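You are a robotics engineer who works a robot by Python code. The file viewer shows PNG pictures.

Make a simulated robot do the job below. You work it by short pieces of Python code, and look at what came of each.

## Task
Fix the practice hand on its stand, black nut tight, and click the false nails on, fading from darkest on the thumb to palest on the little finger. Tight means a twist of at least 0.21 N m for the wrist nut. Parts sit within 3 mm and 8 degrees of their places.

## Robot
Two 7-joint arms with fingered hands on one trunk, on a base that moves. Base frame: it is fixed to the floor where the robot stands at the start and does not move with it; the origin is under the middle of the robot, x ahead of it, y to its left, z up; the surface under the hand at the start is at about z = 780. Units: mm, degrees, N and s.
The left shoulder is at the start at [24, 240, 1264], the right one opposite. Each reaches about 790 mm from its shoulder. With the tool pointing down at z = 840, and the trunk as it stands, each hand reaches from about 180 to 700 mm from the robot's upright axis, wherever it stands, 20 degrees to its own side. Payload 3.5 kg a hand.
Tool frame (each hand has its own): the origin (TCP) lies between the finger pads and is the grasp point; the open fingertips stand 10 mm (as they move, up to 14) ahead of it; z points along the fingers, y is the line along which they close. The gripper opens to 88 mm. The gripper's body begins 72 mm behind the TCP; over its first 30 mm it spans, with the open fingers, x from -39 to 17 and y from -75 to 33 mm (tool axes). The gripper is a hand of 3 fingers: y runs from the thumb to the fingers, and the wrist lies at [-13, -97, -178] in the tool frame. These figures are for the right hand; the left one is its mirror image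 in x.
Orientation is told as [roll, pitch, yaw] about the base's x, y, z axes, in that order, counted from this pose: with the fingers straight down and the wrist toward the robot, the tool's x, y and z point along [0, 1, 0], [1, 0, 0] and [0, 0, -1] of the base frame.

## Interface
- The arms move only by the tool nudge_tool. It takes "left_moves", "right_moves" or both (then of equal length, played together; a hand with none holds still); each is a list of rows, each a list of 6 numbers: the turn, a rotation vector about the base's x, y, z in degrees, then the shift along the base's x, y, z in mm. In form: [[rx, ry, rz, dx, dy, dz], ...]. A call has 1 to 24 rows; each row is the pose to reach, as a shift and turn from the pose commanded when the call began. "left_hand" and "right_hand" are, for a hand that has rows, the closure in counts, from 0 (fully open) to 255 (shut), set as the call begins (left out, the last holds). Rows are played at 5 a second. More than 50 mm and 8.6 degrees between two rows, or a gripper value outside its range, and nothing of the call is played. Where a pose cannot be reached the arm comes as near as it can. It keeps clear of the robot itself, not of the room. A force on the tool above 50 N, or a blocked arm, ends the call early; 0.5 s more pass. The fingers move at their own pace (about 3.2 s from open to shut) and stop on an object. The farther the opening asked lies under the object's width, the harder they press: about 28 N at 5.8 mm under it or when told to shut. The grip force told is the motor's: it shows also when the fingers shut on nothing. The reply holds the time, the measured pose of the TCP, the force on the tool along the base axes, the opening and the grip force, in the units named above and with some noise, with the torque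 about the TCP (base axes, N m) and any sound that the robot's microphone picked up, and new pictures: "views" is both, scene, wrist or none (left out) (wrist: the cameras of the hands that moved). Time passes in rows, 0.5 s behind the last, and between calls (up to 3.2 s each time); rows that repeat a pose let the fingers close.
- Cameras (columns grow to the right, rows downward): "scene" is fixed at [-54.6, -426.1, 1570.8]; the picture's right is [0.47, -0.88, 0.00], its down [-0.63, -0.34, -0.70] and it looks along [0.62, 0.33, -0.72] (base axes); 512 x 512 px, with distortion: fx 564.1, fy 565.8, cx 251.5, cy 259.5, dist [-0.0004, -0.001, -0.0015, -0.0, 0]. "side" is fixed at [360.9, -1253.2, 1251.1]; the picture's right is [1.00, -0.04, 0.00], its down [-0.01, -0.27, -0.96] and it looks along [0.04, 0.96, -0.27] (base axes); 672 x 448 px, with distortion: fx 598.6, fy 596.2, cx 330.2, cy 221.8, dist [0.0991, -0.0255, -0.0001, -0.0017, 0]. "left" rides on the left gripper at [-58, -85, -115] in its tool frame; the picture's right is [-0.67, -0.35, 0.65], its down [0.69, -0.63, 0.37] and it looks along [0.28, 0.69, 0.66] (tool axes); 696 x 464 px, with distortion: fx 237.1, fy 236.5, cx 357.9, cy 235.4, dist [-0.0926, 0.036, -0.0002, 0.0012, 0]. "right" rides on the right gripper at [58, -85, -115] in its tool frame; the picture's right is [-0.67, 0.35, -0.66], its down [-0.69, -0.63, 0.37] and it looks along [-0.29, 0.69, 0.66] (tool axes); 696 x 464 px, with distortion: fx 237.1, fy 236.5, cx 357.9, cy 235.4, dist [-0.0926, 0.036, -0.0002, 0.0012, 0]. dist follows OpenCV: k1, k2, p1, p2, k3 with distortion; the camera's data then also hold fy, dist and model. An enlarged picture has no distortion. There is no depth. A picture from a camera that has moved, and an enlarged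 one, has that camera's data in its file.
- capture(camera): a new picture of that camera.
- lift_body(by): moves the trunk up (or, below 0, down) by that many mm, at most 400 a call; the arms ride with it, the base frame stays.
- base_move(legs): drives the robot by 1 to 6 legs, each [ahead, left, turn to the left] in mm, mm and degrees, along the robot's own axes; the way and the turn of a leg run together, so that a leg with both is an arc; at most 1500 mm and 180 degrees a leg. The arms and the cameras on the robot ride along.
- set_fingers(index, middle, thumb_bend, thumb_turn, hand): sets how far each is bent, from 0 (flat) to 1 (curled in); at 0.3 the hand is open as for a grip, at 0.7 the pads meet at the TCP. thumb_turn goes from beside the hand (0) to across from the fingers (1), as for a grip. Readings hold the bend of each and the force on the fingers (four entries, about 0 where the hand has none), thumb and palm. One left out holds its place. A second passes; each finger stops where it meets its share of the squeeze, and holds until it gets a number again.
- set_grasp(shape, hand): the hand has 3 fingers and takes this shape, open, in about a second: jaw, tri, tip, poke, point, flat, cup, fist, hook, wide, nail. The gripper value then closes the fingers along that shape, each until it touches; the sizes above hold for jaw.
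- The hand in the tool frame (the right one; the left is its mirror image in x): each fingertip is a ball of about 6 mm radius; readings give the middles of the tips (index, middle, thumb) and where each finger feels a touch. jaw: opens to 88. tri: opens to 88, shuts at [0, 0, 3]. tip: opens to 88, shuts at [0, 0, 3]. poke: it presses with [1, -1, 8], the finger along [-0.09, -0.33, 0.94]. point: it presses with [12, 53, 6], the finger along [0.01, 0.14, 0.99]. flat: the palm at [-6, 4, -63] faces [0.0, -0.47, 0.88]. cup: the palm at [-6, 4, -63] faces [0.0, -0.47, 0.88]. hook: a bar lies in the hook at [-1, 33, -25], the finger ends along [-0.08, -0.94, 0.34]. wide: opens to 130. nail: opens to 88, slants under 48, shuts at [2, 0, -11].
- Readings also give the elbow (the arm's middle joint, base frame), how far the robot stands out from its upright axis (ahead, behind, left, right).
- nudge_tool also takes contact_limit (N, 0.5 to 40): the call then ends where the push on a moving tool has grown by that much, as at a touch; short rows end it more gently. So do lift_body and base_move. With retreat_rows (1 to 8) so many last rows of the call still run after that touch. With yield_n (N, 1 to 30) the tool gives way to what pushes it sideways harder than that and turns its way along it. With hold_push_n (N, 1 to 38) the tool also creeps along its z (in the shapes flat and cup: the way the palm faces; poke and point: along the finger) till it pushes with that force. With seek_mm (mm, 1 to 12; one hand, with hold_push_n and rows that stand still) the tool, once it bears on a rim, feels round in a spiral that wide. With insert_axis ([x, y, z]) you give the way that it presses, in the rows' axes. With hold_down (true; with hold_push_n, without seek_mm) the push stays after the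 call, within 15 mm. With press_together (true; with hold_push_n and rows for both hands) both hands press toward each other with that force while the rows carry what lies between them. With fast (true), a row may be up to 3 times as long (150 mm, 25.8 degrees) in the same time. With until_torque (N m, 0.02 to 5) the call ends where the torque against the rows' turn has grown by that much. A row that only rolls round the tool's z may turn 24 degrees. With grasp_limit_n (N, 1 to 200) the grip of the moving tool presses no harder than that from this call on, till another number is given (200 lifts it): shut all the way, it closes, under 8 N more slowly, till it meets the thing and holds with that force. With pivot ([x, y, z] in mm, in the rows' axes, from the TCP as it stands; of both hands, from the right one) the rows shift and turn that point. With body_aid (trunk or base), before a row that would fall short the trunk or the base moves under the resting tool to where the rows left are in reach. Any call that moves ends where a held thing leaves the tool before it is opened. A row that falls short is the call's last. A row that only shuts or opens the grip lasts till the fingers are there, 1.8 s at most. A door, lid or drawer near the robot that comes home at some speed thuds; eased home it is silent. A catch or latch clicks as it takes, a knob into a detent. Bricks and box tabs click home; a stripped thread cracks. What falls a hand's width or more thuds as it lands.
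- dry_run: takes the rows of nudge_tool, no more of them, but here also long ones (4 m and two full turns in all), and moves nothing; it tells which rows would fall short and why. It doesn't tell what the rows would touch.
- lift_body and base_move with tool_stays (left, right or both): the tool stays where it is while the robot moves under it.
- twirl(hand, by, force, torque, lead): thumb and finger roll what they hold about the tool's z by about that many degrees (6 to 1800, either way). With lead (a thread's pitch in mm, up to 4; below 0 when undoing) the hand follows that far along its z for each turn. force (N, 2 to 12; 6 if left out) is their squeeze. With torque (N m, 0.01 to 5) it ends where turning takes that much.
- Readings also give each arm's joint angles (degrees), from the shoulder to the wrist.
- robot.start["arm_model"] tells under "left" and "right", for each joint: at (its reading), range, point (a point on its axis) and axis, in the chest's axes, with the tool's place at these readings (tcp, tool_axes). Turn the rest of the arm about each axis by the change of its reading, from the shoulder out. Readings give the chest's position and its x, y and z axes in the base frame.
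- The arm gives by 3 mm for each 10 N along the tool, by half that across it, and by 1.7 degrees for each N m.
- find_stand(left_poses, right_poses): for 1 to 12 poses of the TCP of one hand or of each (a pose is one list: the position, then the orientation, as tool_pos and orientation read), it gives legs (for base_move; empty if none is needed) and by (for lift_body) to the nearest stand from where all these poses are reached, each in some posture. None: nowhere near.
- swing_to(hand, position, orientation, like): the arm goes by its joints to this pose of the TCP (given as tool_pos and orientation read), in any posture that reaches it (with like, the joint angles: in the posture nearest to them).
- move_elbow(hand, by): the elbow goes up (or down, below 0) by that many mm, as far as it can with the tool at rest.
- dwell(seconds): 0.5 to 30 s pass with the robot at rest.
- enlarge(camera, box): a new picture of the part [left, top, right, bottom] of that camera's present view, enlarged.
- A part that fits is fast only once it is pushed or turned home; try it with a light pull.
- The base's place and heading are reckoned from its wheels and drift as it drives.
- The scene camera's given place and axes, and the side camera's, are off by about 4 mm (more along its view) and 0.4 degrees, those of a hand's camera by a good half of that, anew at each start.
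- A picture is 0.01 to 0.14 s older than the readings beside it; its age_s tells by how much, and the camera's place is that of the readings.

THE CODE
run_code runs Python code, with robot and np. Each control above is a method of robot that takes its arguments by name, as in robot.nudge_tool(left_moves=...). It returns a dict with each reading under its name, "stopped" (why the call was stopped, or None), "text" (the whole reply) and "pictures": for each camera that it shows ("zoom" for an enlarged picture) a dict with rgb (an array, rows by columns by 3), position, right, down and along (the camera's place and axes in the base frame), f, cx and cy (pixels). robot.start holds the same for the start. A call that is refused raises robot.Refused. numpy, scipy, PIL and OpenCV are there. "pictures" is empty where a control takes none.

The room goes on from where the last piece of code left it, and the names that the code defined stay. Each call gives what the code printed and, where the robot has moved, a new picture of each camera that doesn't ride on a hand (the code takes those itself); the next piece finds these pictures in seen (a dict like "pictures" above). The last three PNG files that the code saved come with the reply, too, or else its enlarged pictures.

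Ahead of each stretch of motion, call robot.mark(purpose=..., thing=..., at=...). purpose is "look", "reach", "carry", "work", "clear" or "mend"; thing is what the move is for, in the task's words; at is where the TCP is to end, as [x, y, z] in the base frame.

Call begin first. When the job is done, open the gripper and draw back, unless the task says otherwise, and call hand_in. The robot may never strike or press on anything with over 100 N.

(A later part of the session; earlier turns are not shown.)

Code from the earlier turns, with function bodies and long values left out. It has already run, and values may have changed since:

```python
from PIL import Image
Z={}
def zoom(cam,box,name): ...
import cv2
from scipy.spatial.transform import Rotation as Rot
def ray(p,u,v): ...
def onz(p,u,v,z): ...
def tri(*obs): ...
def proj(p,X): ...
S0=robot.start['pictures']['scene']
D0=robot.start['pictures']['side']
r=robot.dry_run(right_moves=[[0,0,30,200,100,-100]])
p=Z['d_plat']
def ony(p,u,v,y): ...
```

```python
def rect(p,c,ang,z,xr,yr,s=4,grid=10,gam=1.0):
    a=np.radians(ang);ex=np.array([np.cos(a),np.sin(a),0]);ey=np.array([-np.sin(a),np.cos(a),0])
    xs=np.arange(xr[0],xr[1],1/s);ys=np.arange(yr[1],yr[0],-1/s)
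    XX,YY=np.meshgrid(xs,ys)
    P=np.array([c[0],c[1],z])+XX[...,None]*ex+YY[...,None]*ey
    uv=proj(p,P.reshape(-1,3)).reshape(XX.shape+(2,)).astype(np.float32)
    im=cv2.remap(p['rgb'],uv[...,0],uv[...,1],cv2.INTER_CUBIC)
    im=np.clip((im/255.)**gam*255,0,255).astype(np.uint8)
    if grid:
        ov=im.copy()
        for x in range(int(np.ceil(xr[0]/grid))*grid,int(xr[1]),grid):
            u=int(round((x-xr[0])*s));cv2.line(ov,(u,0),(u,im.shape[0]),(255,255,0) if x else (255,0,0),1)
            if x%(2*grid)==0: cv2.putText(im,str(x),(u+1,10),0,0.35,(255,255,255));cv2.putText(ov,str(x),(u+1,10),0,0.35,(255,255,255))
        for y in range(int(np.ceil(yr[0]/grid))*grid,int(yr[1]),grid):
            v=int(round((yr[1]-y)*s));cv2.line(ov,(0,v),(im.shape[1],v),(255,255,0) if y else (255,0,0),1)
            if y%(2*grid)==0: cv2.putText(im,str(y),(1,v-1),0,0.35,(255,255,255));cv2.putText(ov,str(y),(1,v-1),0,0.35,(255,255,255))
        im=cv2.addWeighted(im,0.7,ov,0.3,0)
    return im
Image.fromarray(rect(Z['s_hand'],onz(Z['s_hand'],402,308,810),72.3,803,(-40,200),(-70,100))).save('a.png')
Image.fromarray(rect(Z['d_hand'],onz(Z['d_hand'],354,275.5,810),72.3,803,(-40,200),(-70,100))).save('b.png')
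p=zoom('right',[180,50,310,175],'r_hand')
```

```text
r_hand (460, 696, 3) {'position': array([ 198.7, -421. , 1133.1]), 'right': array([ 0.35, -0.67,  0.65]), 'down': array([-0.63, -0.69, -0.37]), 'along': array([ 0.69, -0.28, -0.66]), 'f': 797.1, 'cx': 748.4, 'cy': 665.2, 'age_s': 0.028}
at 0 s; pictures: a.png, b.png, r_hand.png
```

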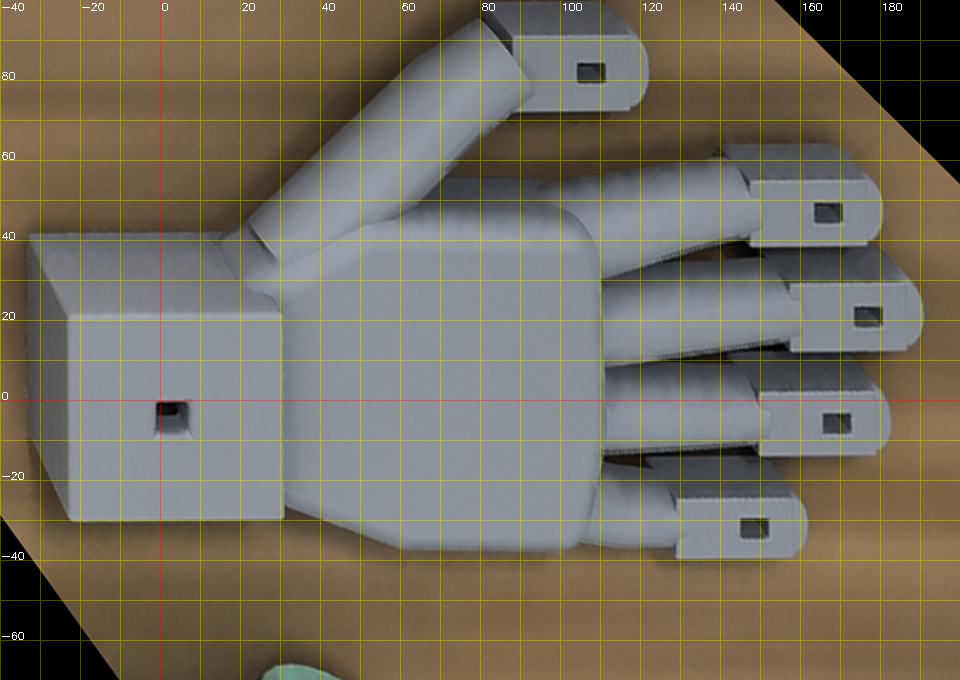

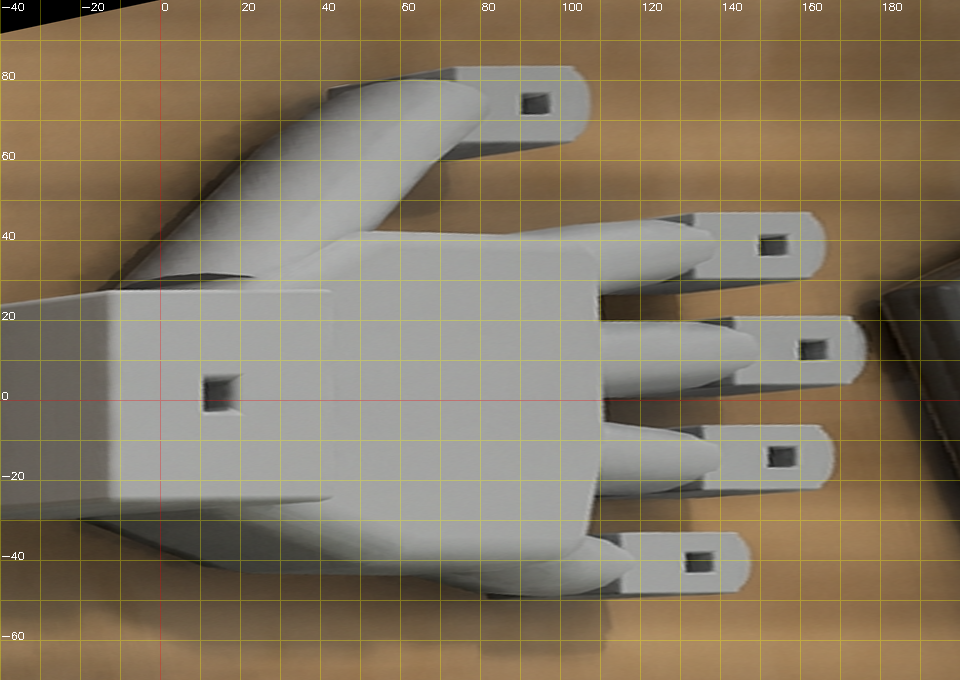

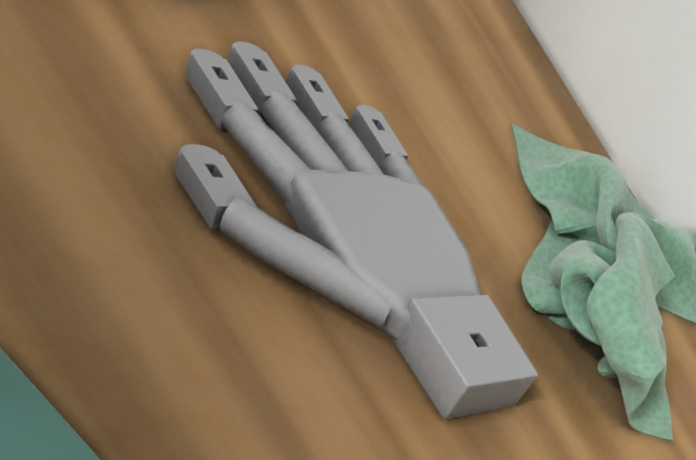

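```python
from scipy.optimize import least_squares
AM=robot.start['arm_model']
B0=np.array([[0,1,0],[1,0,0],[0,0,-1]],float).T
def Rtool(o): return Rot.from_euler('xyz',o,degrees=True).as_matrix()@B0
def rodr(a,t):
    K=np.array([[0,-a[2],a[1]],[a[2],0,-a[0]],[-a[1],a[0],0]]);return np.eye(3)+np.sin(t)*K+(1-np.cos(t))*K@K
_M={s:dict(at=np.array(AM[s]['at']),pt=np.array(AM[s]['point']),ax=np.array(AM[s]['axis'])/np.linalg.norm(AM[s]['axis'],axis=1)[:,None],tcp=np.array(AM[s]['tcp']),T=np.array(AM[s]['tool_axes']).T,rg=np.array(AM[s]['range'])) for s in AM}
def fk(q,s='right'):
    m=_M[s];R=np.eye(3);t=np.zeros(3);P=[];A=[]
    for i in range(7):
        P.append(R@m['pt'][i]+t);A.append(R@m['ax'][i])
        Ri=rodr(m['ax'][i],np.radians(q[i]-m['at'][i]));ti=m['pt'][i]-Ri@m['pt'][i]
        t=R@ti+t;R=R@Ri
    return R@m['tcp']+t,R@m['T'],np.array(P),np.array(A)
C0=np.array(robot.start['chest position']);CA0=np.array(robot.start['chest axes']).T
def chest(x,y,h,dz):
    Rz=rodr([0,0,1],np.radians(h));return Rz@(C0-[0.9,-0.5,0])+[x,y,dz],Rz@CA0
def ik(pos,R,ch,q0,s='right',it=60):
    c,A=ch;pt=A.T@(np.array(pos)-c);Rt=A.T@R;q=np.array(q0,float);rg=_M[s]['rg']
    for k in range(it):
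        p,Rr,P,Ax=fk(q,s)
        e=np.r_[pt-p,200*Rot.from_matrix(Rt@Rr.T).as_rotvec()]
        if np.linalg.norm(e)<0.2: break
        J=np.r_[np.cross(Ax,p-P).T,200*Ax.T]
        for _ in range(2):
            dq=np.degrees(J.T@np.linalg.solve(J@J.T+100*np.eye(6),e))
            bad=((q<=rg[:,0]+2.01)&(dq<0))|((q>=rg[:,1]-2.01)&(dq>0))
            if not bad.any():break
            J[:,bad]=0
        dq*=min(1,15/np.abs(dq).max());q=np.clip(q+dq,rg[:,0]+2,rg[:,1]-2)
    return q,np.linalg.norm(e),(A@P.T).T+c
p,Rr,P,A=fk(_M['right']['at'])
print('joint pts in tool frame',(P-p)@Rr)
print(np.linalg.norm(np.diff(P,axis=0),axis=1))
U=np.array([np.cos(np.radians(-17.2)),np.sin(np.radians(-17.2))]);V=np.array([-U[1],U[0]])
def support(h):
    a=np.radians(h+17.2);d=np.array([np.cos(a),-np.sin(a)])
    return max(np.array(c)@d for c in [(75,-85),(75,85),(-150,-95),(-150,95)])+80
targets={'pick':([564,-303,798],-17.5),'place':([742,19,895],97),'nut':([361,-201,798],60),'bolt':([754,20,885],60),'red':([290,-299,803],81),'orange':([311,-165,803],81),'thumbS':([653,-68,850],96.5),'littleS':([599,43,860],96.5)}
import time;t0=time.time()
for h in (0,20,40,60,73):
  for v in (-200,-100,0,100):
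    u=274-support(h)-20;xy=u*U+v*V
    for dz in (0,-120):
        ch=chest(*xy,h,dz);out=[]
        for k,(pos,yaw) in targets.items():
            q,e,P=ik(pos,Rtool([0,0,yaw]),ch,_M['right']['at'])
            out.append(f"{k}:{e:.0f}/{q[3]:.0f}")
        print(h,v,dz,xy.round(),' '.join(out))
print(time.time()-t0)
```

```text
joint pts in tool frame [[ 304.84 -263.36 -245.49]
 [ 238.14 -273.11 -248.36]
 [ 168.94 -310.92 -204.33]
 [  -6.67 -373.89 -102.06]
 [ -26.38 -281.52 -118.83]
 [ -12.73  -96.81 -177.87]
 [ -12.71  -63.71 -133.92]]
[ 67.47  90.32 212.76  95.92 194.4   55.02]
0 -200 0 [  15. -214.] pick:0/59 place:233/4 nut:0/96 bolt:212/16 red:0/110 orange:0/96 thumbS:135/4 littleS:135/10
0 -200 -120 [  15. -214.] pick:0/81 place:185/10 nut:0/115 bolt:190/19 red:0/129 orange:0/115 thumbS:95/7 littleS:107/20
0 -100 0 [  44. -118.] pick:0/77 place:164/4 nut:0/108 bolt:162/4 red:0/115 orange:0/110 thumbS:72/23 littleS:72/5
0 -100 -120 [  44. -118.] pick:0/96 place:132/5 nut:0/127 bolt:105/9 red:0/135 orange:0/129 thumbS:40/4 littleS:35/19
0 0 0 [ 74. -23.] pick:0/86 place:103/21 nut:0/113 bolt:73/25 red:0/113 orange:0/116 thumbS:30/19 littleS:10/4
0 0 -120 [ 74. -23.] pick:0/105 place:78/4 nut:0/133 bolt:47/4 red:0/132 orange:0/137 thumbS:0/25 littleS:0/46
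0 100 0 [103.  73.] pick:0/88 place:61/19 nut:0/112 bolt:31/19 red:0/104 orange:0/117 thumbS:0/18 littleS:0/54
0 100 -120 [103.  73.] pick:0/106 place:36/22 nut:0/131 bolt:0/20 red:0/122 orange:0/137 thumbS:0/54 littleS:0/72
20 -200 0 [   1. -210.] pick:0/81 place:158/19 nut:0/109 bolt:159/19 red:0/120 orange:0/109 thumbS:63/10 littleS:76/22
20 -200 -120 [   1. -210.] pick:0/100 place:128/19 nut:0/128 bolt:105/22 red:0/141 orange:0/128 thumbS:32/19 littleS:40/4
20 -100 0 [  30. -114.] pick:0/94 place:94/8 nut:0/118 bolt:77/19 red:0/121 orange:0/120 thumbS:15/4 littleS:6/16
20 -100 -120 [  30. -114.] pick:0/112 place:68/19 nut:0/139 bolt:37/19 red:1/142 orange:0/141 thumbS:0/43 littleS:0/48
20 0 0 [ 60. -19.] pick:0/99 place:45/4 nut:0/120 bolt:13/6 red:0/117 orange:0/124 thumbS:0/47 littleS:0/61
20 0 -120 [ 60. -19.] pick:0/117 place:20/9 nut:0/141 bolt:0/42 red:0/137 orange:12/142 thumbS:0/67 littleS:0/77
20 100 0 [90. 77.] pick:0/98 place:7/18 nut:0/116 bolt:0/50 red:0/106 orange:0/121 thumbS:0/62 littleS:0/79
20 100 -120 [90. 77.] pick:0/116 place:0/42 nut:0/136 bolt:0/66 red:0/124 orange:0/142 thumbS:0/78 littleS:0/94
40 -200 0 [   0. -209.] pick:0/99 place:80/24 nut:0/120 bolt:65/4 red:0/126 orange:0/120 thumbS:0/16 littleS:1/11
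40 -200 -120 [   0. -209.] pick:0/117 place:58/4 nut:0/141 bolt:27/5 red:26/142 orange:0/142 thumbS:0/53 littleS:0/51
40 -100 0 [  30. -114.] pick:0/106 place:29/19 nut:0/125 bolt:0/28 red:0/124 orange:0/127 thumbS:0/59 littleS:0/65
40 -100 -120 [  30. -114.] pick:0/125 place:3/11 nut:22/142 bolt:0/52 red:13/142 orange:32/142 thumbS:0/76 littleS:0/81
40 0 0 [ 59. -18.] pick:0/108 place:0/39 nut:0/123 bolt:0/62 red:0/115 orange:0/127 thumbS:0/74 littleS:0/86
40 0 -120 [ 59. -18.] pick:0/127 place:0/57 nut:11/142 bolt:0/76 red:0/136 orange:27/142 thumbS:0/89 littleS:0/99
40 100 0 [89. 77.] pick:0/103 place:0/60 nut:0/115 bolt:0/76 red:0/101 orange:0/120 thumbS:0/80 littleS:0/97
40 100 -120 [89. 77.] pick:0/122 place:0/73 nut:0/136 bolt:0/88 red:0/120 orange:0/142 thumbS:0/94 littleS:0/111
60 -200 0 [  12. -213.] pick:0/111 place:19/7 nut:0/127 bolt:0/38 red:0/128 orange:0/128 thumbS:0/65 littleS:0/68
60 -200 -120 [  12. -213.] pick:0/130 place:0/31 nut:36/142 bolt:0/58 red:35/142 orange:42/142 thumbS:0/81 littleS:0/83
60 -100 0 [  42. -118.] pick:0/114 place:0/50 nut:0/127 bolt:0/68 red:0/121 orange:0/130 thumbS:0/81 littleS:0/89
60 -100 -120 [  42. -118.] pick:0/134 place:0/65 nut:33/142 bolt:0/81 red:19/142 orange:46/142 thumbS:0/95 littleS:0/102
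60 0 0 [ 71. -22.] pick:0/111 place:0/69 nut:0/121 bolt:0/83 red:0/108 orange:5/124 thumbS:0/89 littleS:0/102
60 0 -120 [ 71. -22.] pick:0/131 place:0/81 nut:15/142 bolt:0/95 red:72/125 orange:30/142 thumbS:0/103 littleS:0/116
60 100 0 [101.  73.] pick:0/102 place:0/78 nut:0/108 bolt:0/91 red:0/88 orange:11/112 thumbS:0/91 littleS:0/109
60 100 -120 [101.  73.] pick:0/120 place:0/89 nut:18/128 bolt:0/102 red:0/107 orange:35/129 thumbS:0/105 littleS:0/123
73 -200 0 [  16. -214.] pick:0/114 place:0/35 nut:0/128 bolt:0/58 red:14/124 orange:0/130 thumbS:0/76 littleS:0/81
73 -200 -120 [  16. -214.] pick:0/134 place:0/54 nut:41/142 bolt:0/72 red:39/142 orange:50/142 thumbS:0/90 littleS:0/95
73 -100 0 [  45. -119.] pick:0/114 place:0/63 nut:7/124 bolt:0/78 red:33/108 orange:12/127 thumbS:0/87 littleS:0/98
73 -100 -120 [  45. -119.] pick:0/134 place:0/75 nut:35/142 bolt:0/90 red:61/129 orange:47/142 thumbS:0/101 littleS:0/111
73 0 0 [ 75. -23.] pick:0/108 place:0/76 nut:30/110 bolt:0/90 red:26/91 orange:42/113 thumbS:0/92 littleS:0/108
73 0 -120 [ 75. -23.] pick:0/127 place:0/87 nut:57/130 bolt:0/101 red:56/108 orange:70/142 thumbS:0/106 littleS:0/121
73 100 0 [105.  72.] pick:0/95 place:0/82 nut:25/93 bolt:0/95 red:0/75 orange:43/94 thumbS:0/91 littleS:0/112
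73 100 -120 [105.  72.] pick:0/114 place:0/93 nut:54/111 bolt:0/106 red:70/87 orange:75/115 thumbS:0/105 littleS:0/126
1.5910313129425049
at 0 s; pictures: none, as the robot has not moved
```

```python
cb=np.array([294,-41,785.]);ce1=np.array([436,-85,1042.])-cb;ce2=np.array([124,399.5,0])
G=np.array([cb+a*ce1+b*ce2 for a in np.linspace(0,1,30) for b in np.linspace(0,1,42)])
# supports behind the card
G=np.r_[G,np.array([cb+0.08*ce2+a*0.85*ce1+b*(1-a)*np.r_[U*185,0] for a in np.linspace(0,1,20) for b in np.linspace(0,1,10)])]
def segd(a,b,Q):
    d=b-a;t=np.clip((Q-a)@d/(d@d+1e-9),0,1);return np.linalg.norm(Q-a-t[:,None]*d,axis=1).min()
def clear(P,pos,R):
    pos=np.array(pos,float);T=lambda v:pos+R@np.array(v,float)
    caps={'up':(P[1],P[3],58),'fore':(P[3],P[4],50),'fore2':(P[4],P[5],48),'wr':(P[5],T([-13,-30,-95]),48),'cam':(T([58,-85,-115]),T([0,-60,-125]),25),'fing':(T([0,20,-70]),T([0,55,0]),22)}
    d={k:segd(a,b,G)-r for k,(a,b,r) in caps.items()};k=min(d,key=d.get);return k,round(d[k])
def manifold(pos,R,ch,q0,n=14,step=8):
    q,e,P=ik(pos,R,ch,q0);res=[(q,P)] if e<1 else []
    if not res: return res
    for sg in (1,-1):
        qq=q.copy();prev=None
        for i in range(n):
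            p,Rr,Pp,Ax=fk(qq);J=np.r_[np.cross(Ax,p-Pp).T,200*Ax.T];nv=np.linalg.svd(J)[2][-1]
            if prev is None: nv*=sg*np.sign(nv[2])
            elif nv@prev<0: nv=-nv
            prev=nv;q2,e,P=ik(pos,R,ch,np.clip(qq+step*nv,_M['right']['rg'][:,0]+2,_M['right']['rg'][:,1]-2))
            if e>1 or np.linalg.norm(q2-qq)<1:break
            qq=q2
            res=res+[(qq,P)] if sg>0 else [(qq,P)]+res
    return res
for h,v in ((60,-120),(52,-80)):
    u=274-support(h)-25;xy=u*U+v*V;ch=chest(*xy,h,0);print('==',h,v,xy)
    for k,(pos,yaw) in targets.items():
        R=Rtool([0,0,yaw]);ms=manifold(pos,R,ch,_M['right']['at'])
        print(k)
        for q,P in ms[::6]: print('   ',q.round(),P[3].round(),clear(P,pos,R))
```

```text
== 60 -120 [  30.9  -135.18]
pick
    [-42.  67. -14. 113.  24. -73. 144.] [ 414. -480. 1181.] ('cam', 150)
    [-43.  39.   8. 113.  22. -74. 111.] [ 307. -489. 1100.] ('cam', 150)
    [-35.  13.  27. 113.  18. -74.  78.] [ 218. -420. 1023.] ('cam', 150)
    [-19.  -8.  51. 114.  16. -72.  46.] [ 181. -306.  978.] ('cam', 150)
    [  4. -18.  79. 115.  16. -70.  17.] [ 196. -193.  971.] ('fore2', 129)
place
    [ 46.  69. -72.  42. 162. -58. -67.] [ 548. -214. 1198.] ('up', 164)
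    [ 36.  64. -41.  42. 137. -66. -57.] [ 539. -224. 1166.] ('up', 148)
    [ 31.  53.  -6.  41. 110. -80. -49.] [ 521. -215. 1127.] ('up', 117)
    [ 33.  41.  27.  42.  83. -96. -47.] [ 500. -181. 1099.] ('up', 70)
    [  42.   31.   60.   42.   54. -108.  -53.] [ 486. -131. 1099.] ('up', 30)
nut
    [-53.  48. -18. 127.  -9. -33.  63.] [ 305. -518. 1151.] ('fing', 91)
    [-57.  32.  -8. 127.  15. -31.  26.] [ 229. -515. 1129.] ('fing', 91)
    [-58.  14.   2. 127.  40. -39.  -8.] [ 149. -482. 1102.] ('fing', 91)
    [-54. -11.  18. 127.  58. -58. -34.] [  71. -393. 1067.] ('fing', 91)
bolt
    [ 44.  76. -75.  64. 117. -23. -10.] [ 552. -247. 1219.] ('cam', 177)
    [ 27.  69. -40.  63.  97. -38.  -1.] [ 537. -268. 1169.] ('up', 174)
    [ 19.  53.  -5.  62.  79. -58.  -2.] [ 504. -260. 1102.] ('up', 135)
    [ 23.  34.  28.  63.  60. -78. -11.] [ 463. -205. 1051.] ('up', 65)
    [ 36.  19.  60.  63.  38. -89. -27.] [ 434. -122. 1049.] ('up', -20)
red
    [-64. -16.  30. 122.  92. -78. -72.] [  30. -394. 1109.] ('fing', 177)
orange
    [-45.  53. -29. 131.  -3. -34.  47.] [ 347. -499. 1139.] ('fing', 44)
    [-52.  38. -17. 130.  22. -34.  11.] [ 268. -510. 1122.] ('fing', 44)
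    [-55.  18.  -6. 130.  46. -44. -21.] [ 173. -487. 1098.] ('fing', 44)
    [-55.  -9.   9. 130.  61. -66. -45.] [  73. -400. 1071.] ('fing', 44)
thumbS
    [ 16.  82. -53.  78. 150. -34. -71.] [ 532. -331. 1211.] ('fing', 162)
    [  2.  72. -23.  77. 126. -47. -53.] [ 508. -354. 1161.] ('fing', 162)
    [ -2.  53.   5.  77. 106. -71. -42.] [ 465. -349. 1085.] ('fing', 162)
    [   5.   32.   31.   78.   91. -100.  -38.] [ 418. -287. 1019.] ('fore', 136)
    [  21.   15.   60.   78.   74. -125.  -42.] [ 391. -185. 1002.] ('up', 51)
littleS
    [ 39.  78. -73.  86. 124. -23. -41.] [ 549. -265. 1216.] ('cam', 90)
    [ 20.  70. -41.  85. 106. -39. -27.] [ 528. -294. 1160.] ('cam', 90)
    [  9.  51. -10.  85.  92. -65. -23.] [ 480. -298. 1078.] ('cam', 90)
    [ 11.  27.  18.  85.  80. -93. -24.] [ 411. -244. 1009.] ('fore2', 65)
    [  23.    6.   47.   86.   65. -116.  -33.] [ 354. -145.  995.] ('fore', -7)
== 52 -80 [ 36.44 -95.02]
pick
    [-35.  71. -19. 111.  24. -69. 139.] [ 394. -473. 1181.] ('cam', 150)
    [-39.  44.   4. 111.  23. -72. 107.] [ 293. -478. 1100.] ('cam', 150)
    [-32.  17.  24. 111.  20. -72.  74.] [ 210. -406. 1020.] ('cam', 150)
    [-17.  -5.  47. 112.  18. -72.  42.] [ 181. -288.  974.] ('cam', 150)
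    [  5. -17.  76. 113.  17. -71.  13.] [ 203. -174.  969.] ('fore', 117)
place
    [ 53.  62. -76.  38. 162. -62. -68.] [ 538. -202. 1193.] ('up', 152)
    [ 43.  57. -42.  38. 133. -71. -58.] [ 527. -209. 1160.] ('up', 132)
    [ 38.  48.  -7.  37. 106. -84. -51.] [ 511. -196. 1127.] ('up', 100)
    [ 40.  36.  27.  38.  78. -98. -51.] [ 495. -163. 1107.] ('up', 59)
    [  48.   28.   61.   38.   48. -107.  -58.] [ 485. -120. 1111.] ('up', 34)
nut
    [-51.  51. -18. 126.  -2. -29.  52.] [ 276. -511. 1155.] ('fing', 91)
    [-55.  37.  -8. 126.  24. -30.  16.] [ 208. -504. 1131.] ('fing', 91)
    [-55.  18.   3. 126.  49. -41. -16.] [ 129. -463. 1098.] ('fing', 91)
    [-50.  -9.  20. 126.  64. -64. -39.] [  57. -361. 1056.] ('fing', 91)
bolt
    [ 52.  70. -81.  61. 121. -24. -16.] [ 542. -240. 1215.] ('cam', 177)
    [ 36.  65. -47.  61.  99. -39.  -6.] [ 526. -259. 1166.] ('up', 164)
    [ 26.  50. -11.  60.  81. -59.  -6.] [ 495. -249. 1103.] ('up', 124)
    [ 28.  32.  22.  60.  61. -78. -14.] [ 458. -195. 1055.] ('up', 55)
    [ 39.  17.  55.  61.  38. -89. -29.] [ 433. -116. 1054.] ('up', -25)
red
    [-64.  -3.  25. 121.  94. -74. -72.] [  34. -409. 1115.] ('fing', 177)
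    [ -51.  -21.   45.  121.   96. -101.  -70.] [  24. -317. 1063.] ('fing', 177)
orange
    [-43.  57. -29. 130.   5. -29.  34.] [ 316. -498. 1146.] ('fing', 44)
    [-50.  43. -17. 129.  32. -33.  -0.] [ 242. -501. 1126.] ('fing', 44)
    [-54.  21.  -4. 129.  54. -48. -30.] [ 144. -468. 1096.] ('fing', 44)
    [-52.  -7.  12. 129.  67. -73. -49.] [  53. -366. 1062.] ('fing', 44)
thumbS
    [ 28.  79. -63.  76. 150. -38. -72.] [ 520. -325. 1206.] ('fing', 162)
    [ 12.  70. -32.  75. 127. -51. -55.] [ 495. -345. 1156.] ('fing', 162)
    [  5.  53.  -2.  75. 107. -74. -44.] [ 454. -336. 1084.] ('fing', 162)
    [  10.   32.   26.   75.   91. -102.  -40.] [ 412. -274. 1021.] ('fore', 126)
    [  24.   14.   55.   76.   74. -126.  -43.] [ 390. -175. 1006.] ('up', 41)
littleS
    [ 47.  73. -79.  85. 126. -25. -45.] [ 538. -264. 1213.] ('cam', 90)
    [ 27.  67. -47.  84. 107. -42. -30.] [ 515. -291. 1156.] ('cam', 90)
    [ 15.  50. -16.  84.  94. -66. -25.] [ 467. -290. 1077.] ('cam', 90)
    [ 14.  26.  12.  84.  82. -94. -26.] [ 403. -234. 1010.] ('fore2', 58)
    [  24.    5.   42.   84.   66. -117.  -35.] [ 351. -135.  997.] ('fore', -15)
at 0 s; pictures: none, as the robot has not moved
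```

```python
for n,b in {'s_n1':[195,365,280,450],'s_n2':[225,395,310,480],'s_h1':[258,255,343,340],'s_h2':[305,275,390,360],'s_post':[200,165,285,250],'s_floor':[90,340,262,512]}.items(): 
    Z[n]=robot.enlarge(camera='scene',box=b)['pictures']['zoom']
Z['r_tray2']=robot.enlarge(camera='right',box=[30,110,160,240])['pictures']['zoom']
Z['r_stand']=robot.enlarge(camera='right',box=[140,0,270,80])['pictures']['zoom']
Image.fromarray(np.hstack([Z['s_n1']['rgb'],Z['s_n2']['rgb'],Z['s_floor']['rgb']])).save('a.png')
c=onz(Z['s_tray'],214,270,803)
Image.fromarray(rect(Z['s_tray'],c,80.8,802,(-100,100),(-90,40),s=6)).save('b.png')
print('edge u',[round(onz(p,u,v,780)[:2]@U) for p,u,v in [(Z['r_base'],66,228),(Z['r_base'],245,455),(Z['l_base'],60,228),(Z['l_base'],690,75)]])
rg=_M['right']['rg']
best=[]
for h in (42,48,54,60):
  for v in (-180,-140,-100,-60,-20):
    for dz in (0,):
        u=274-support(h)-18;xy=u*U+v*V;ch=chest(*xy,h,dz);out=[]
        for k,(pos,yaw) in targets.items():
            ms=manifold(pos,Rtool([0,0,yaw]),ch,_M['right']['at'],n=8)
            if not ms: out.append(k+':X');continue
            mg=[np.minimum(q-rg[:,0],rg[:,1]-q)[[0,1,2,4,5,6]].min() for q,P in ms]
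            out.append(f"{k}:{max(mg):.0f}/{ms[0][0][3]:.0f}")
        print(h,v,xy.round(),*out)
```

```text
edge u [280, 280, 273, 274]
42 -180 [   8. -191.] pick:59/103 place:X nut:50/123 bolt:X red:23/127 orange:58/124 thumbS:60/41 littleS:55/43
42 -140 [  20. -153.] pick:54/106 place:X nut:39/125 bolt:X red:18/126 orange:47/127 thumbS:63/54 littleS:62/58
42 -100 [  32. -115.] pick:46/108 place:X nut:29/126 bolt:65/37 red:15/124 orange:36/128 thumbS:63/63 littleS:66/70
42 -60 [ 44. -76.] pick:41/109 place:X nut:21/126 bolt:72/52 red:13/121 orange:25/129 thumbS:63/70 littleS:67/79
42 -20 [ 56. -38.] pick:38/109 place:62/39 nut:17/124 bolt:75/62 red:13/117 orange:16/128 thumbS:64/75 littleS:69/86
48 -180 [  11. -192.] pick:52/106 place:X nut:40/125 bolt:X red:16/128 orange:48/127 thumbS:64/54 littleS:63/56
48 -140 [  23. -154.] pick:45/109 place:X nut:30/126 bolt:67/35 red:12/126 orange:37/129 thumbS:65/63 littleS:67/68
48 -100 [  35. -115.] pick:39/110 place:X nut:20/127 bolt:73/52 red:10/123 orange:26/129 thumbS:65/70 littleS:68/78
48 -60 [ 47. -77.] pick:37/111 place:65/40 nut:15/126 bolt:77/62 red:9/120 orange:17/129 thumbS:65/76 littleS:70/85
48 -20 [ 58. -39.] pick:33/110 place:65/52 nut:13/124 bolt:78/70 red:10/116 orange:10/128 thumbS:62/80 littleS:70/92
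54 -180 [  15. -193.] pick:43/109 place:X nut:30/127 bolt:69/33 red:10/127 orange:38/128 thumbS:66/63 littleS:68/66
54 -140 [  27. -155.] pick:38/111 place:X nut:21/127 bolt:75/50 red:8/125 orange:27/130 thumbS:66/71 littleS:70/76
54 -100 [  39. -117.] pick:34/112 place:67/39 nut:14/127 bolt:79/62 red:6/122 orange:18/130 thumbS:65/77 littleS:72/84
54 -60 [ 50. -78.] pick:31/112 place:66/52 nut:11/126 bolt:79/70 red:6/119 orange:9/129 thumbS:64/81 littleS:71/91
54 -20 [ 62. -40.] pick:28/111 place:65/60 nut:8/124 bolt:76/76 red:6/114 orange:5/127 thumbS:60/84 littleS:66/97
60 -180 [  20. -195.] pick:37/112 place:X nut:22/128 bolt:77/48 red:5/127 orange:29/130 thumbS:67/70 littleS:71/74
60 -140 [  32. -156.] pick:32/113 place:69/38 nut:13/128 bolt:80/60 red:3/125 orange:19/130 thumbS:65/77 littleS:73/83
60 -100 [  44. -118.] pick:29/114 place:68/51 nut:9/127 bolt:80/69 red:2/121 orange:10/130 thumbS:62/82 littleS:71/90
60 -60 [ 55. -80.] pick:26/113 place:66/61 nut:6/125 bolt:74/76 red:2/116 orange:3/129 thumbS:57/85 littleS:66/96
60 -20 [ 67. -42.] pick:23/112 place:62/67 nut:3/123 bolt:66/82 red:2/111 orange:X thumbS:54/88 littleS:59/101
at 0 s; pictures: a.png, b.png
```

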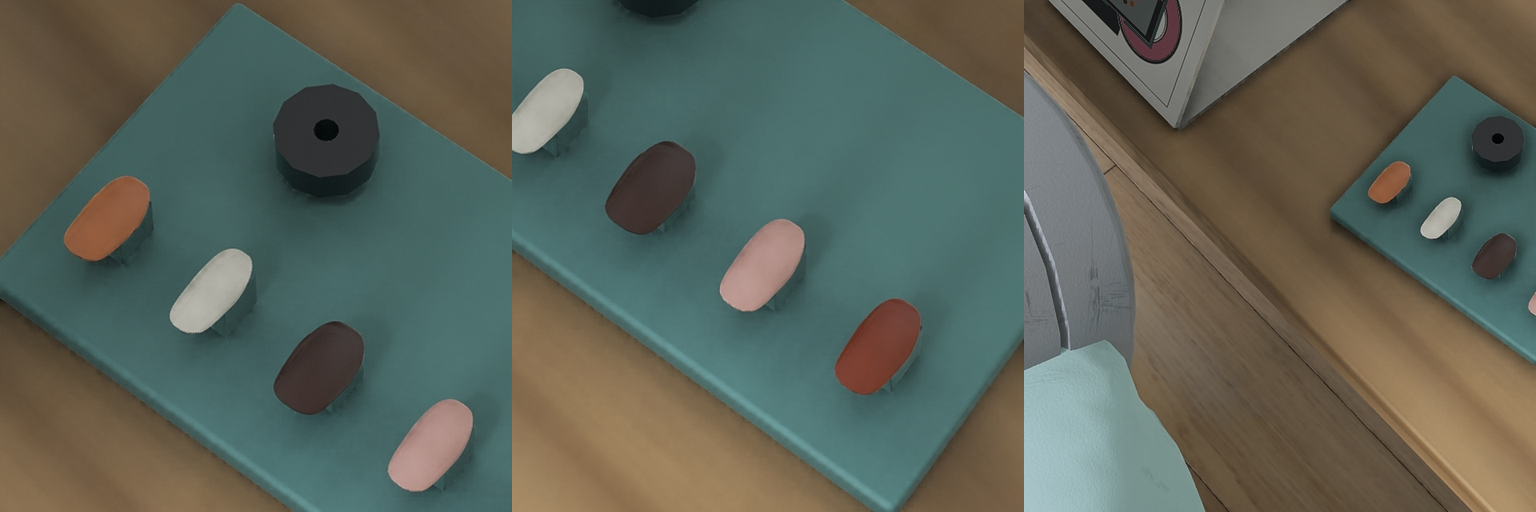

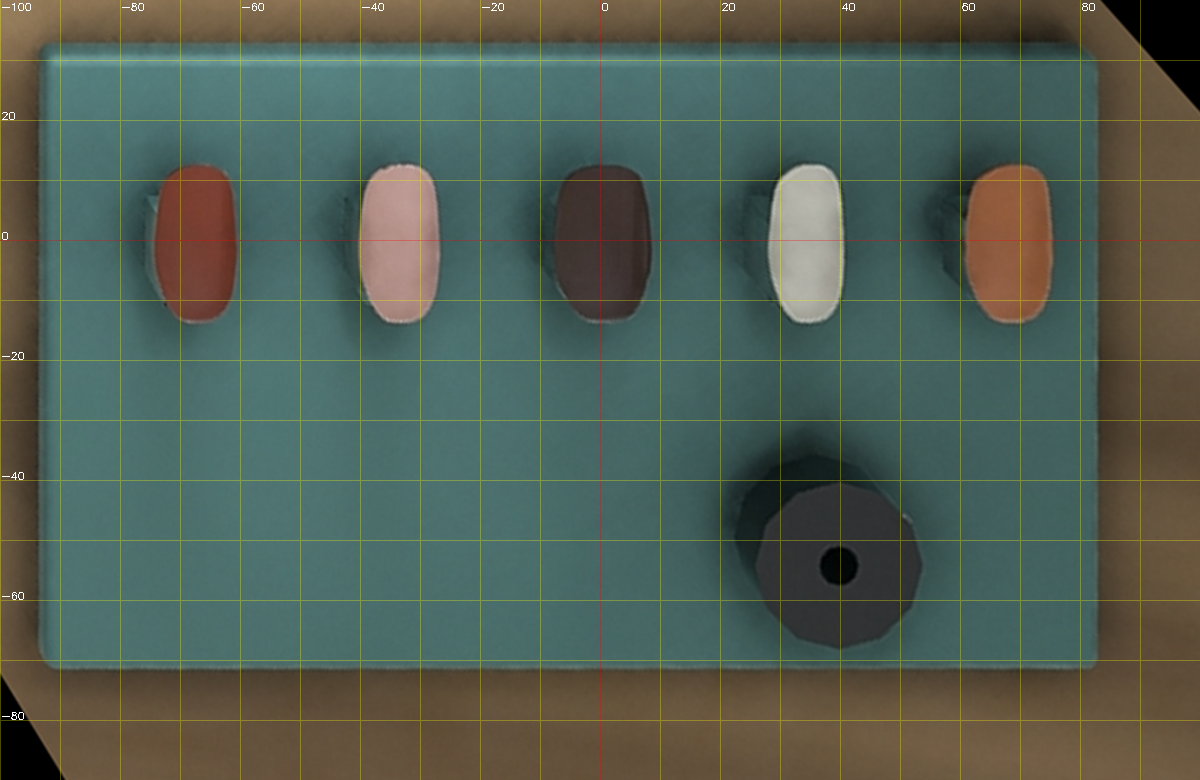

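```python
def Rlean(yaw,lean): # lean>0: wrist toward tool +x
    return Rtool([0,0,yaw])@rodr([0,1,0],np.radians(-lean))
print(Rlean(97,12)@[-13,-97,-178],Rlean(97,0)@[-13,-97,-178])
for h,v in ((45,-75),(45,-90),(42,-70)):
    u=274-support(h)-18;xy=u*U+v*V;ch=chest(*xy,h,0);print('==',h,v,xy)
    T2={k:(p,Rtool([0,0,y])) for k,(p,y) in targets.items()}
    T2['pick']=([562,-309,794],Rlean(-17.5,12));T2['place']=([747,19,900],Rlean(97,12));T2['bolt']=([754,20,895],Rtool([0,0,40]));T2['bolt0']=([754,20,865],Rtool([0,0,0]));T2['nut']=([361,-201,798],Rtool([0,0,40]));T2['redup']=([290,-299,850],Rtool([0,0,81]));T2['orup']=([311,-165,850],Rtool([0,0,81]))
    for k,(pos,R) in T2.items():
        ms=manifold(pos,R,ch,_M['right']['at'],n=10)
        if not ms: print(k,'X');continue
        mg=[np.minimum(q-rg[:,0],rg[:,1]-q)[[0,1,2,4,5,6]].min() for q,P in ms];q,P=ms[int(np.argmax(mg))]
        print(k,round(max(mg)),q.round(),P[3].round(),clear(P,pos,R))
```

```text
[-12.29 -99.24 176.81] [ 24.72 -94.69 178.  ]
== 45 -75 [ 40.71 -91.11]
pick 46 [-20.  62. -20. 108.  34. -89. 122.] [ 363. -474. 1120.] ('cam', 134)
place 66 [ 39.  43. -12.  48.  96. -72. -54.] [ 492. -230. 1112.] ('up', 112)
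nut 20 [-46.  41. -19. 129.  -1. -45.  61.] [ 203. -510. 1110.] ('fing', 98)
bolt 82 [ 47.  59. -58.  64.  72. -42.  39.] [ 519. -262. 1173.] ('cam', 156)
red 12 [-54.  -8.  31. 122.  92. -90. -67.] [  17. -371. 1074.] ('fing', 177)
orange 27 [-39.  53. -27. 129.  25. -34.  13.] [ 270. -511. 1120.] ('fing', 44)
thumbS 64 [ 16.  44.  -1.  70. 100. -83. -42.] [ 437. -319. 1061.] ('fore2', 159)
littleS 68 [ 25.  45. -24.  78.  94. -68. -26.] [ 460. -286. 1076.] ('cam', 90)
bolt0 73 [ 50.  50. -61.  60.  54. -67.  99.] [ 511. -216. 1150.] ('fore', 118)
redup 11 [ -55.  -12.   37.  132.   98. -102.  -58.] [   7. -355. 1074.] ('fing', 173)
orup 24 [-42.  59. -24. 139.  25. -39.  21.] [ 286. -522. 1149.] ('fing', 37)
== 45 -90 [  36.27 -105.44]
pick 49 [-17.  62. -22. 107.  36. -91. 123.] [ 368. -479. 1117.] ('cam', 134)
place 64 [ 42.  41. -13.  43.  95. -72. -56.] [ 490. -225. 1119.] ('up', 111)
nut 24 [-42.  43. -22. 129.  -1. -49.  65.] [ 218. -520. 1102.] ('fing', 98)
bolt 80 [ 52.  58. -67.  60.  76. -39.  39.] [ 519. -257. 1183.] ('cam', 156)
red 12 [-54.  -8.  29. 124.  89. -88. -65.] [  15. -386. 1071.] ('fing', 177)
orange 31 [-35.  53. -30. 129.  24. -37.  18.] [ 280. -517. 1112.] ('fing', 44)
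thumbS 64 [ 18.  43.  -3.  68. 100. -83. -42.] [ 439. -320. 1062.] ('fore2', 160)
littleS 68 [ 29.  47. -30.  75.  96. -63. -27.] [ 469. -289. 1089.] ('cam', 90)
bolt0 71 [ 55.  48. -69.  55.  58. -64. 100.] [ 509. -208. 1162.] ('fore', 120)
redup 10 [-56.  -9.  32. 133.  94. -97. -57.] [   5. -383. 1079.] ('fing', 173)
orup 29 [-37.  59. -26. 139.  25. -42.  25.] [ 296. -527. 1139.] ('fing', 37)
== 42 -70 [ 41.   -85.97]
pick 51 [-15.  62. -24. 107.  35. -89. 121.] [ 359. -473. 1118.] ('cam', 134)
place 64 [ 44.  42. -20.  43. 100. -70. -57.] [ 491. -225. 1125.] ('up', 114)
nut 23 [-43.  44. -21. 128.   1. -46.  60.] [ 202. -512. 1106.] ('fing', 98)
bolt 79 [ 54.  57. -68.  61.  76. -38.  37.] [ 516. -254. 1183.] ('cam', 156)
red 14 [-52.  -6.  30. 122.  92. -91. -65.] [  14. -371. 1066.] ('fing', 177)
orange 31 [-35.  55. -29. 129.  28. -35.  12.] [ 266. -512. 1117.] ('fing', 44)
thumbS 64 [ 20.  42.  -4.  68. 100. -84. -43.] [ 435. -314. 1062.] ('fore2', 156)
littleS 67 [ 30.  46. -32.  76.  97. -64. -28.] [ 464. -286. 1088.] ('cam', 90)
bolt0 70 [ 56.  47. -71.  56.  57. -63.  99.] [ 507. -207. 1162.] ('fore', 118)
redup 13 [ -53.   -9.   36.  132.   98. -103.  -56.] [   5. -359. 1068.] ('fing', 173)
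orup 28 [-38.  60. -25. 139.  29. -40.  19.] [ 278. -524. 1144.] ('fing', 37)
at 0 s; pictures: none, as the robot has not moved
```

```python
def show(r,keys=('t','stopped','right_tool_pos','right_orientation','right_wrist_force','right_ft_torque','right_finger_gap','right_gripper_force','right_finger forces','right_fingertips','right_joint angles','right_elbow','chest position')):
    global last
    last=r
    for l in r['text'].split('\n'):
        if not l.startswith(('left_','trunk travel','stands out','chest axes','right_shape')): print(l)
robot.mark(purpose='reach',thing='practice hand',at=[577,-235,1016])
r=robot.base_move(legs=[[4,-99,44]])
print(r['text']);last=r
p=robot.capture(camera='right')['pictures']['right'];Z['c1']=p;Image.fromarray(p['rgb']).save('a.png')
```

```text
t: 6.4
left_tool_pos: [231.0, 274.3, 1002.2]
left_orientation: [0.1, 0.1, 36.7]
left_wrist_force: [0.4, -0.4, 0.2]
left_ft_torque: [-0.01, -0.01, 0.04]
left_finger_gap: 87.7
left_gripper_force: 0.1
left_shape: jaw
left_bend: [0.3, 0.3, 0.3, 0.97]
left_finger forces: [0.0, 0.0, 0.0, 0.0, 0.0, 0.0]
left_fingertips: [[-4.5, 48.6, 2.6], [8.9, 50.4, 3.1], [0.1, -50.5, 1.2]]
left_joint angles: [8.2, -7.3, -9.7, 136.6, 37.1, -134.9, 53.2]
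left_elbow: [-23.5, 127.7, 972.0]
right_tool_pos: [543.7, -289.8, 1016.8]
right_orientation: [0.1, 0.0, 36.8]
right_wrist_force: [-0.1, -0.2, -0.4]
right_ft_torque: [-0.02, -0.01, -0.01]
right_finger_gap: 87.7
right_gripper_force: 0.1
right_shape: jaw
right_bend: [0.3, 0.3, 0.3, 0.97]
right_finger forces: [0.1, 0.1, 0.0, 0.0, 0.0, 0.1]
right_fingertips: [[5.2, 49.3, 1.9], [-8.9, 49.9, 2.7], [0.3, -50.8, 1.4]]
right_joint angles: [-29.5, 53.0, 36.0, 126.8, 88.0, -83.9, 28.5]
right_elbow: [246.3, -519.1, 1121.1]
trunk travel left (down, up): [-339.0, 115.0]
robot x, y, heading: [27.3, -75.2, 36.7]
stands out: [435.0, 259.0, 300.0, 564.0]
chest position: [16.0, -89.4, 1263.1]
chest axes: [[0.8011, 0.5973, -0.0371], [-0.5977, 0.8017, 0.0014], [0.0306, 0.0211, 0.9993]]
stops so far: 1
stopped in leg 1: the robot was blocked (the scanner: something stands in the base's way); the commanded pose is now the measured one
at 6 s; pictures: scene, side, a.png
```

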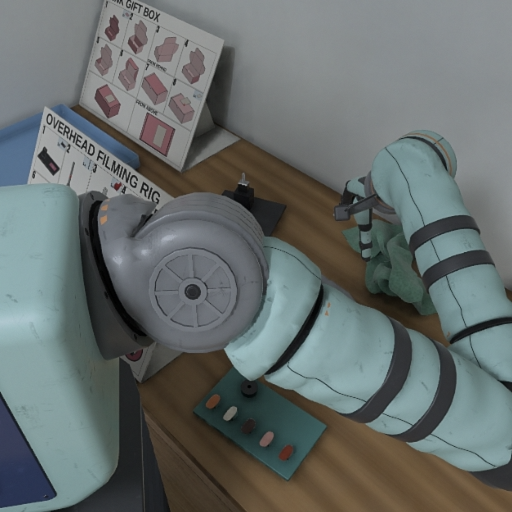

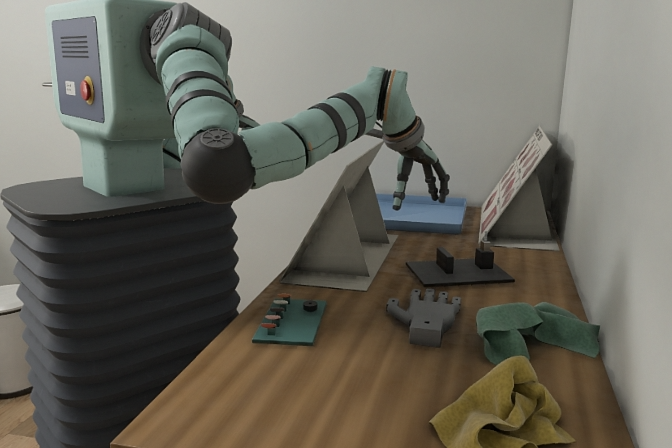

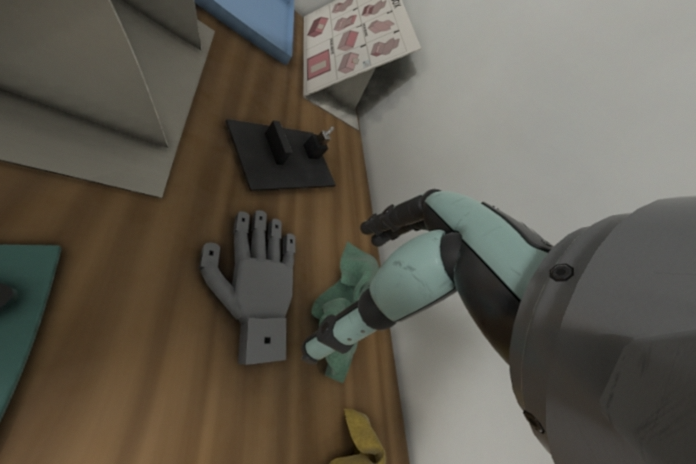

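```python
def chnow(r,dz=0): return np.array(r['chest position'])+[0,0,dz],np.array(r['chest axes']).T
for dz in (0,-50,-100):
    ch=chnow(last,dz);print('==',dz)
    T2={k:(p,Rtool([0,0,y])) for k,(p,y) in targets.items()}
    for L in (12,20,28):
        T2['pick%d'%L]=([562,-309,794],Rlean(-17.5,L));T2['place%d'%L]=([747,19,900],Rlean(97,L))
    T2['bolt']=([754,20,895],Rtool([0,0,40]));T2['bolt0']=([754,20,865],Rtool([0,0,0]));T2['nut']=([361,-201,798],Rtool([0,0,40]));T2['redup']=([290,-299,850],Rtool([0,0,81]));T2['orup']=([311,-165,840],Rtool([0,0,81]))
    for k,(pos,R) in T2.items():
        ms=manifold(pos,R,ch,_M['right']['at'],n=10)
        if not ms: print(k,'X',round(ik(pos,R,ch,_M['right']['at'])[1]));continue
        mg=[np.minimum(q-rg[:,0],rg[:,1]-q)[[0,1,2,4,5,6]].min() for q,P in ms];q,P=ms[int(np.argmax(mg))]
        print(k,round(max(mg)),q.round(),P[3].round(),clear(P,pos,R))
def zq(cam,box,name):
    p=robot.enlarge(camera=cam,box=[int(b) for b in box])['pictures']['zoom'];Z[name]=p;return p
def save(name,im,gam=1.0):
    if isinstance(im,dict): im=im['rgb']
    Image.fromarray(np.clip((im/255.)**gam*255,0,255).astype(np.uint8)).save(name+'.png')
save('a',zq('right',[190,200,310,375],'c1_hand'),0.7)
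save('b',zq('right',[220,110,345,200],'c1_stand'),0.6)
```

```text
== 0
pick 53 [-13.  63. -23. 105.  30. -73. 116.] [ 320. -488. 1117.] ('cam', 150)
place X 28
nut 31 [-35.  50. -24. 127.   7. -47.  60.] [ 200. -514. 1100.] ('fing', 98)
bolt 71 [ 60.  48. -73.  49.  87. -37.  24.] [ 491. -231. 1180.] ('fore', 145)
red 19 [-47.  -1.  29. 122.  92. -95. -60.] [   8. -376. 1045.] ('fing', 177)
orange 40 [-26.  59. -33. 128.  34. -35.  11.] [ 260. -512. 1114.] ('fing', 44)
thumbS 62 [ 29.  39.  -9.  58. 101. -85. -47.] [ 425. -295. 1071.] ('fore2', 144)
littleS 64 [ 37.  41. -35.  68. 100. -66. -33.] [ 445. -271. 1091.] ('fore2', 88)
pick12 57 [ -7.  60. -26. 103.  36. -88. 115.] [ 334. -469. 1102.] ('cam', 134)
place12 55 [ 61.  33. -28.  14. 109. -69. -75.] [ 476. -166. 1168.] ('up', 97)
pick20 61 [  -5.   53.  -22.  100.   36. -100.  109.] [ 325. -448. 1071.] ('cam', 121)
place20 62 [ 49.  39. -30.  41. 100. -59. -65.] [ 469. -228. 1130.] ('up', 114)
pick28 56 [  -6.   34.   -7.   97.   22. -108.   90.] [ 279. -397. 1010.] ('cam', 110)
place28 67 [ 45.  44. -38.  53.  97. -46. -64.] [ 467. -260. 1126.] ('fore', 131)
bolt0 61 [ 65.  38. -83.  43.  66. -55.  92.] [ 481. -180. 1171.] ('fore', 102)
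redup 19 [ -47.   -3.   34.  131.   98. -106.  -51.] [   2. -368. 1046.] ('fing', 173)
orup 38 [-28.  64. -30. 135.  35. -39.  16.] [ 269. -522. 1136.] ('fing', 38)
== -50
pick 51 [-15.  72. -20. 114.  38. -77. 121.] [ 335. -502. 1111.] ('cam', 150)
place X 15
nut 29 [-37.  57. -22. 137.  11. -54.  67.] [ 221. -530. 1081.] ('fing', 98)
bolt 76 [ 61.  53. -67.  57.  84. -46.  31.] [ 496. -252. 1149.] ('fore', 145)
red 19 [ -47.   -3.   35.  131.   98. -107.  -50.] [   2. -369.  997.] ('fing', 177)
orange 37 [-29.  65. -29. 138.  36. -41.  17.] [ 272. -524. 1094.] ('fing', 44)
thumbS 62 [ 29.  41.  -5.  67. 102. -93. -37.] [ 428. -306. 1026.] ('fore2', 152)
littleS 65 [ 37.  44. -30.  75.  99. -74. -24.] [ 450. -281. 1050.] ('cam', 90)
pick12 56 [-10.  65. -20. 112.  43. -95. 115.] [ 336. -484. 1076.] ('cam', 134)
place12 61 [ 55.  38. -19.  36.  99. -78. -56.] [ 479. -208. 1104.] ('up', 86)
pick20 56 [  -6.   61.  -21.  109.   46. -108.  114.] [ 342. -466. 1055.] ('cam', 121)
place20 66 [ 48.  43. -25.  51.  96. -67. -54.] [ 474. -245. 1087.] ('up', 112)
pick28 49 [   5.   66.  -37.  107.   55. -115.  123.] [ 382. -448. 1077.] ('cam', 110)
place28 70 [ 44.  47. -31.  61.  92. -54. -54.] [ 471. -274. 1085.] ('fore', 133)
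bolt0 68 [ 66.  45. -77.  54.  66. -64.  95.] [ 492. -205. 1144.] ('fore', 104)
redup 20 [ -46.   -3.   40.  140.  107. -117.  -39.] [   3. -368.  995.] ('fing', 173)
orup X 7
== -100
pick 50 [ -16.   27.   20.  121.   37. -100.   76.] [ 220. -414.  905.] ('cam', 150)
place X 5
nut X 19
bolt 79 [ 62.  56. -61.  63.  85. -54.  34.] [ 499. -264. 1115.] ('up', 137)
red 19 [ -47.   -3.   41.  140.  108. -118.  -38.] [   4. -370.  946.] ('fing', 177)
orange X 16
thumbS 59 [  30.   43.   -1.   73.  105. -101.  -28.] [ 434. -310.  985.] ('fore2', 160)
littleS 65 [ 37.  42. -20.  81.  99. -87. -15.] [ 448. -277.  997.] ('cam', 90)
pick12 54 [ -12.   70.  -14.  119.   52. -102.  118.] [ 342. -496. 1055.] ('cam', 134)
place12 63 [ 55.  40. -14.  45.  97. -86. -46.] [ 483. -218. 1061.] ('up', 82)
pick20 51 [  -5.   69.  -20.  117.   58. -113.  120.] [ 359. -479. 1046.] ('cam', 121)
place20 67 [ 49.  44. -20.  57.  95. -75. -46.] [ 478. -251. 1047.] ('up', 109)
pick28 43 [   7.   74.  -36.  115.   66. -121.  127.] [ 395. -459. 1066.] ('cam', 110)
place28 72 [ 45.  49. -25.  66.  90. -63. -46.] [ 475. -279. 1044.] ('up', 132)
bolt0 72 [ 67.  49. -72.  61.  69. -73.  95.] [ 499. -222. 1113.] ('fore', 104)
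redup X 14
orup X 38
at 6 s; pictures: a.png, b.png
```

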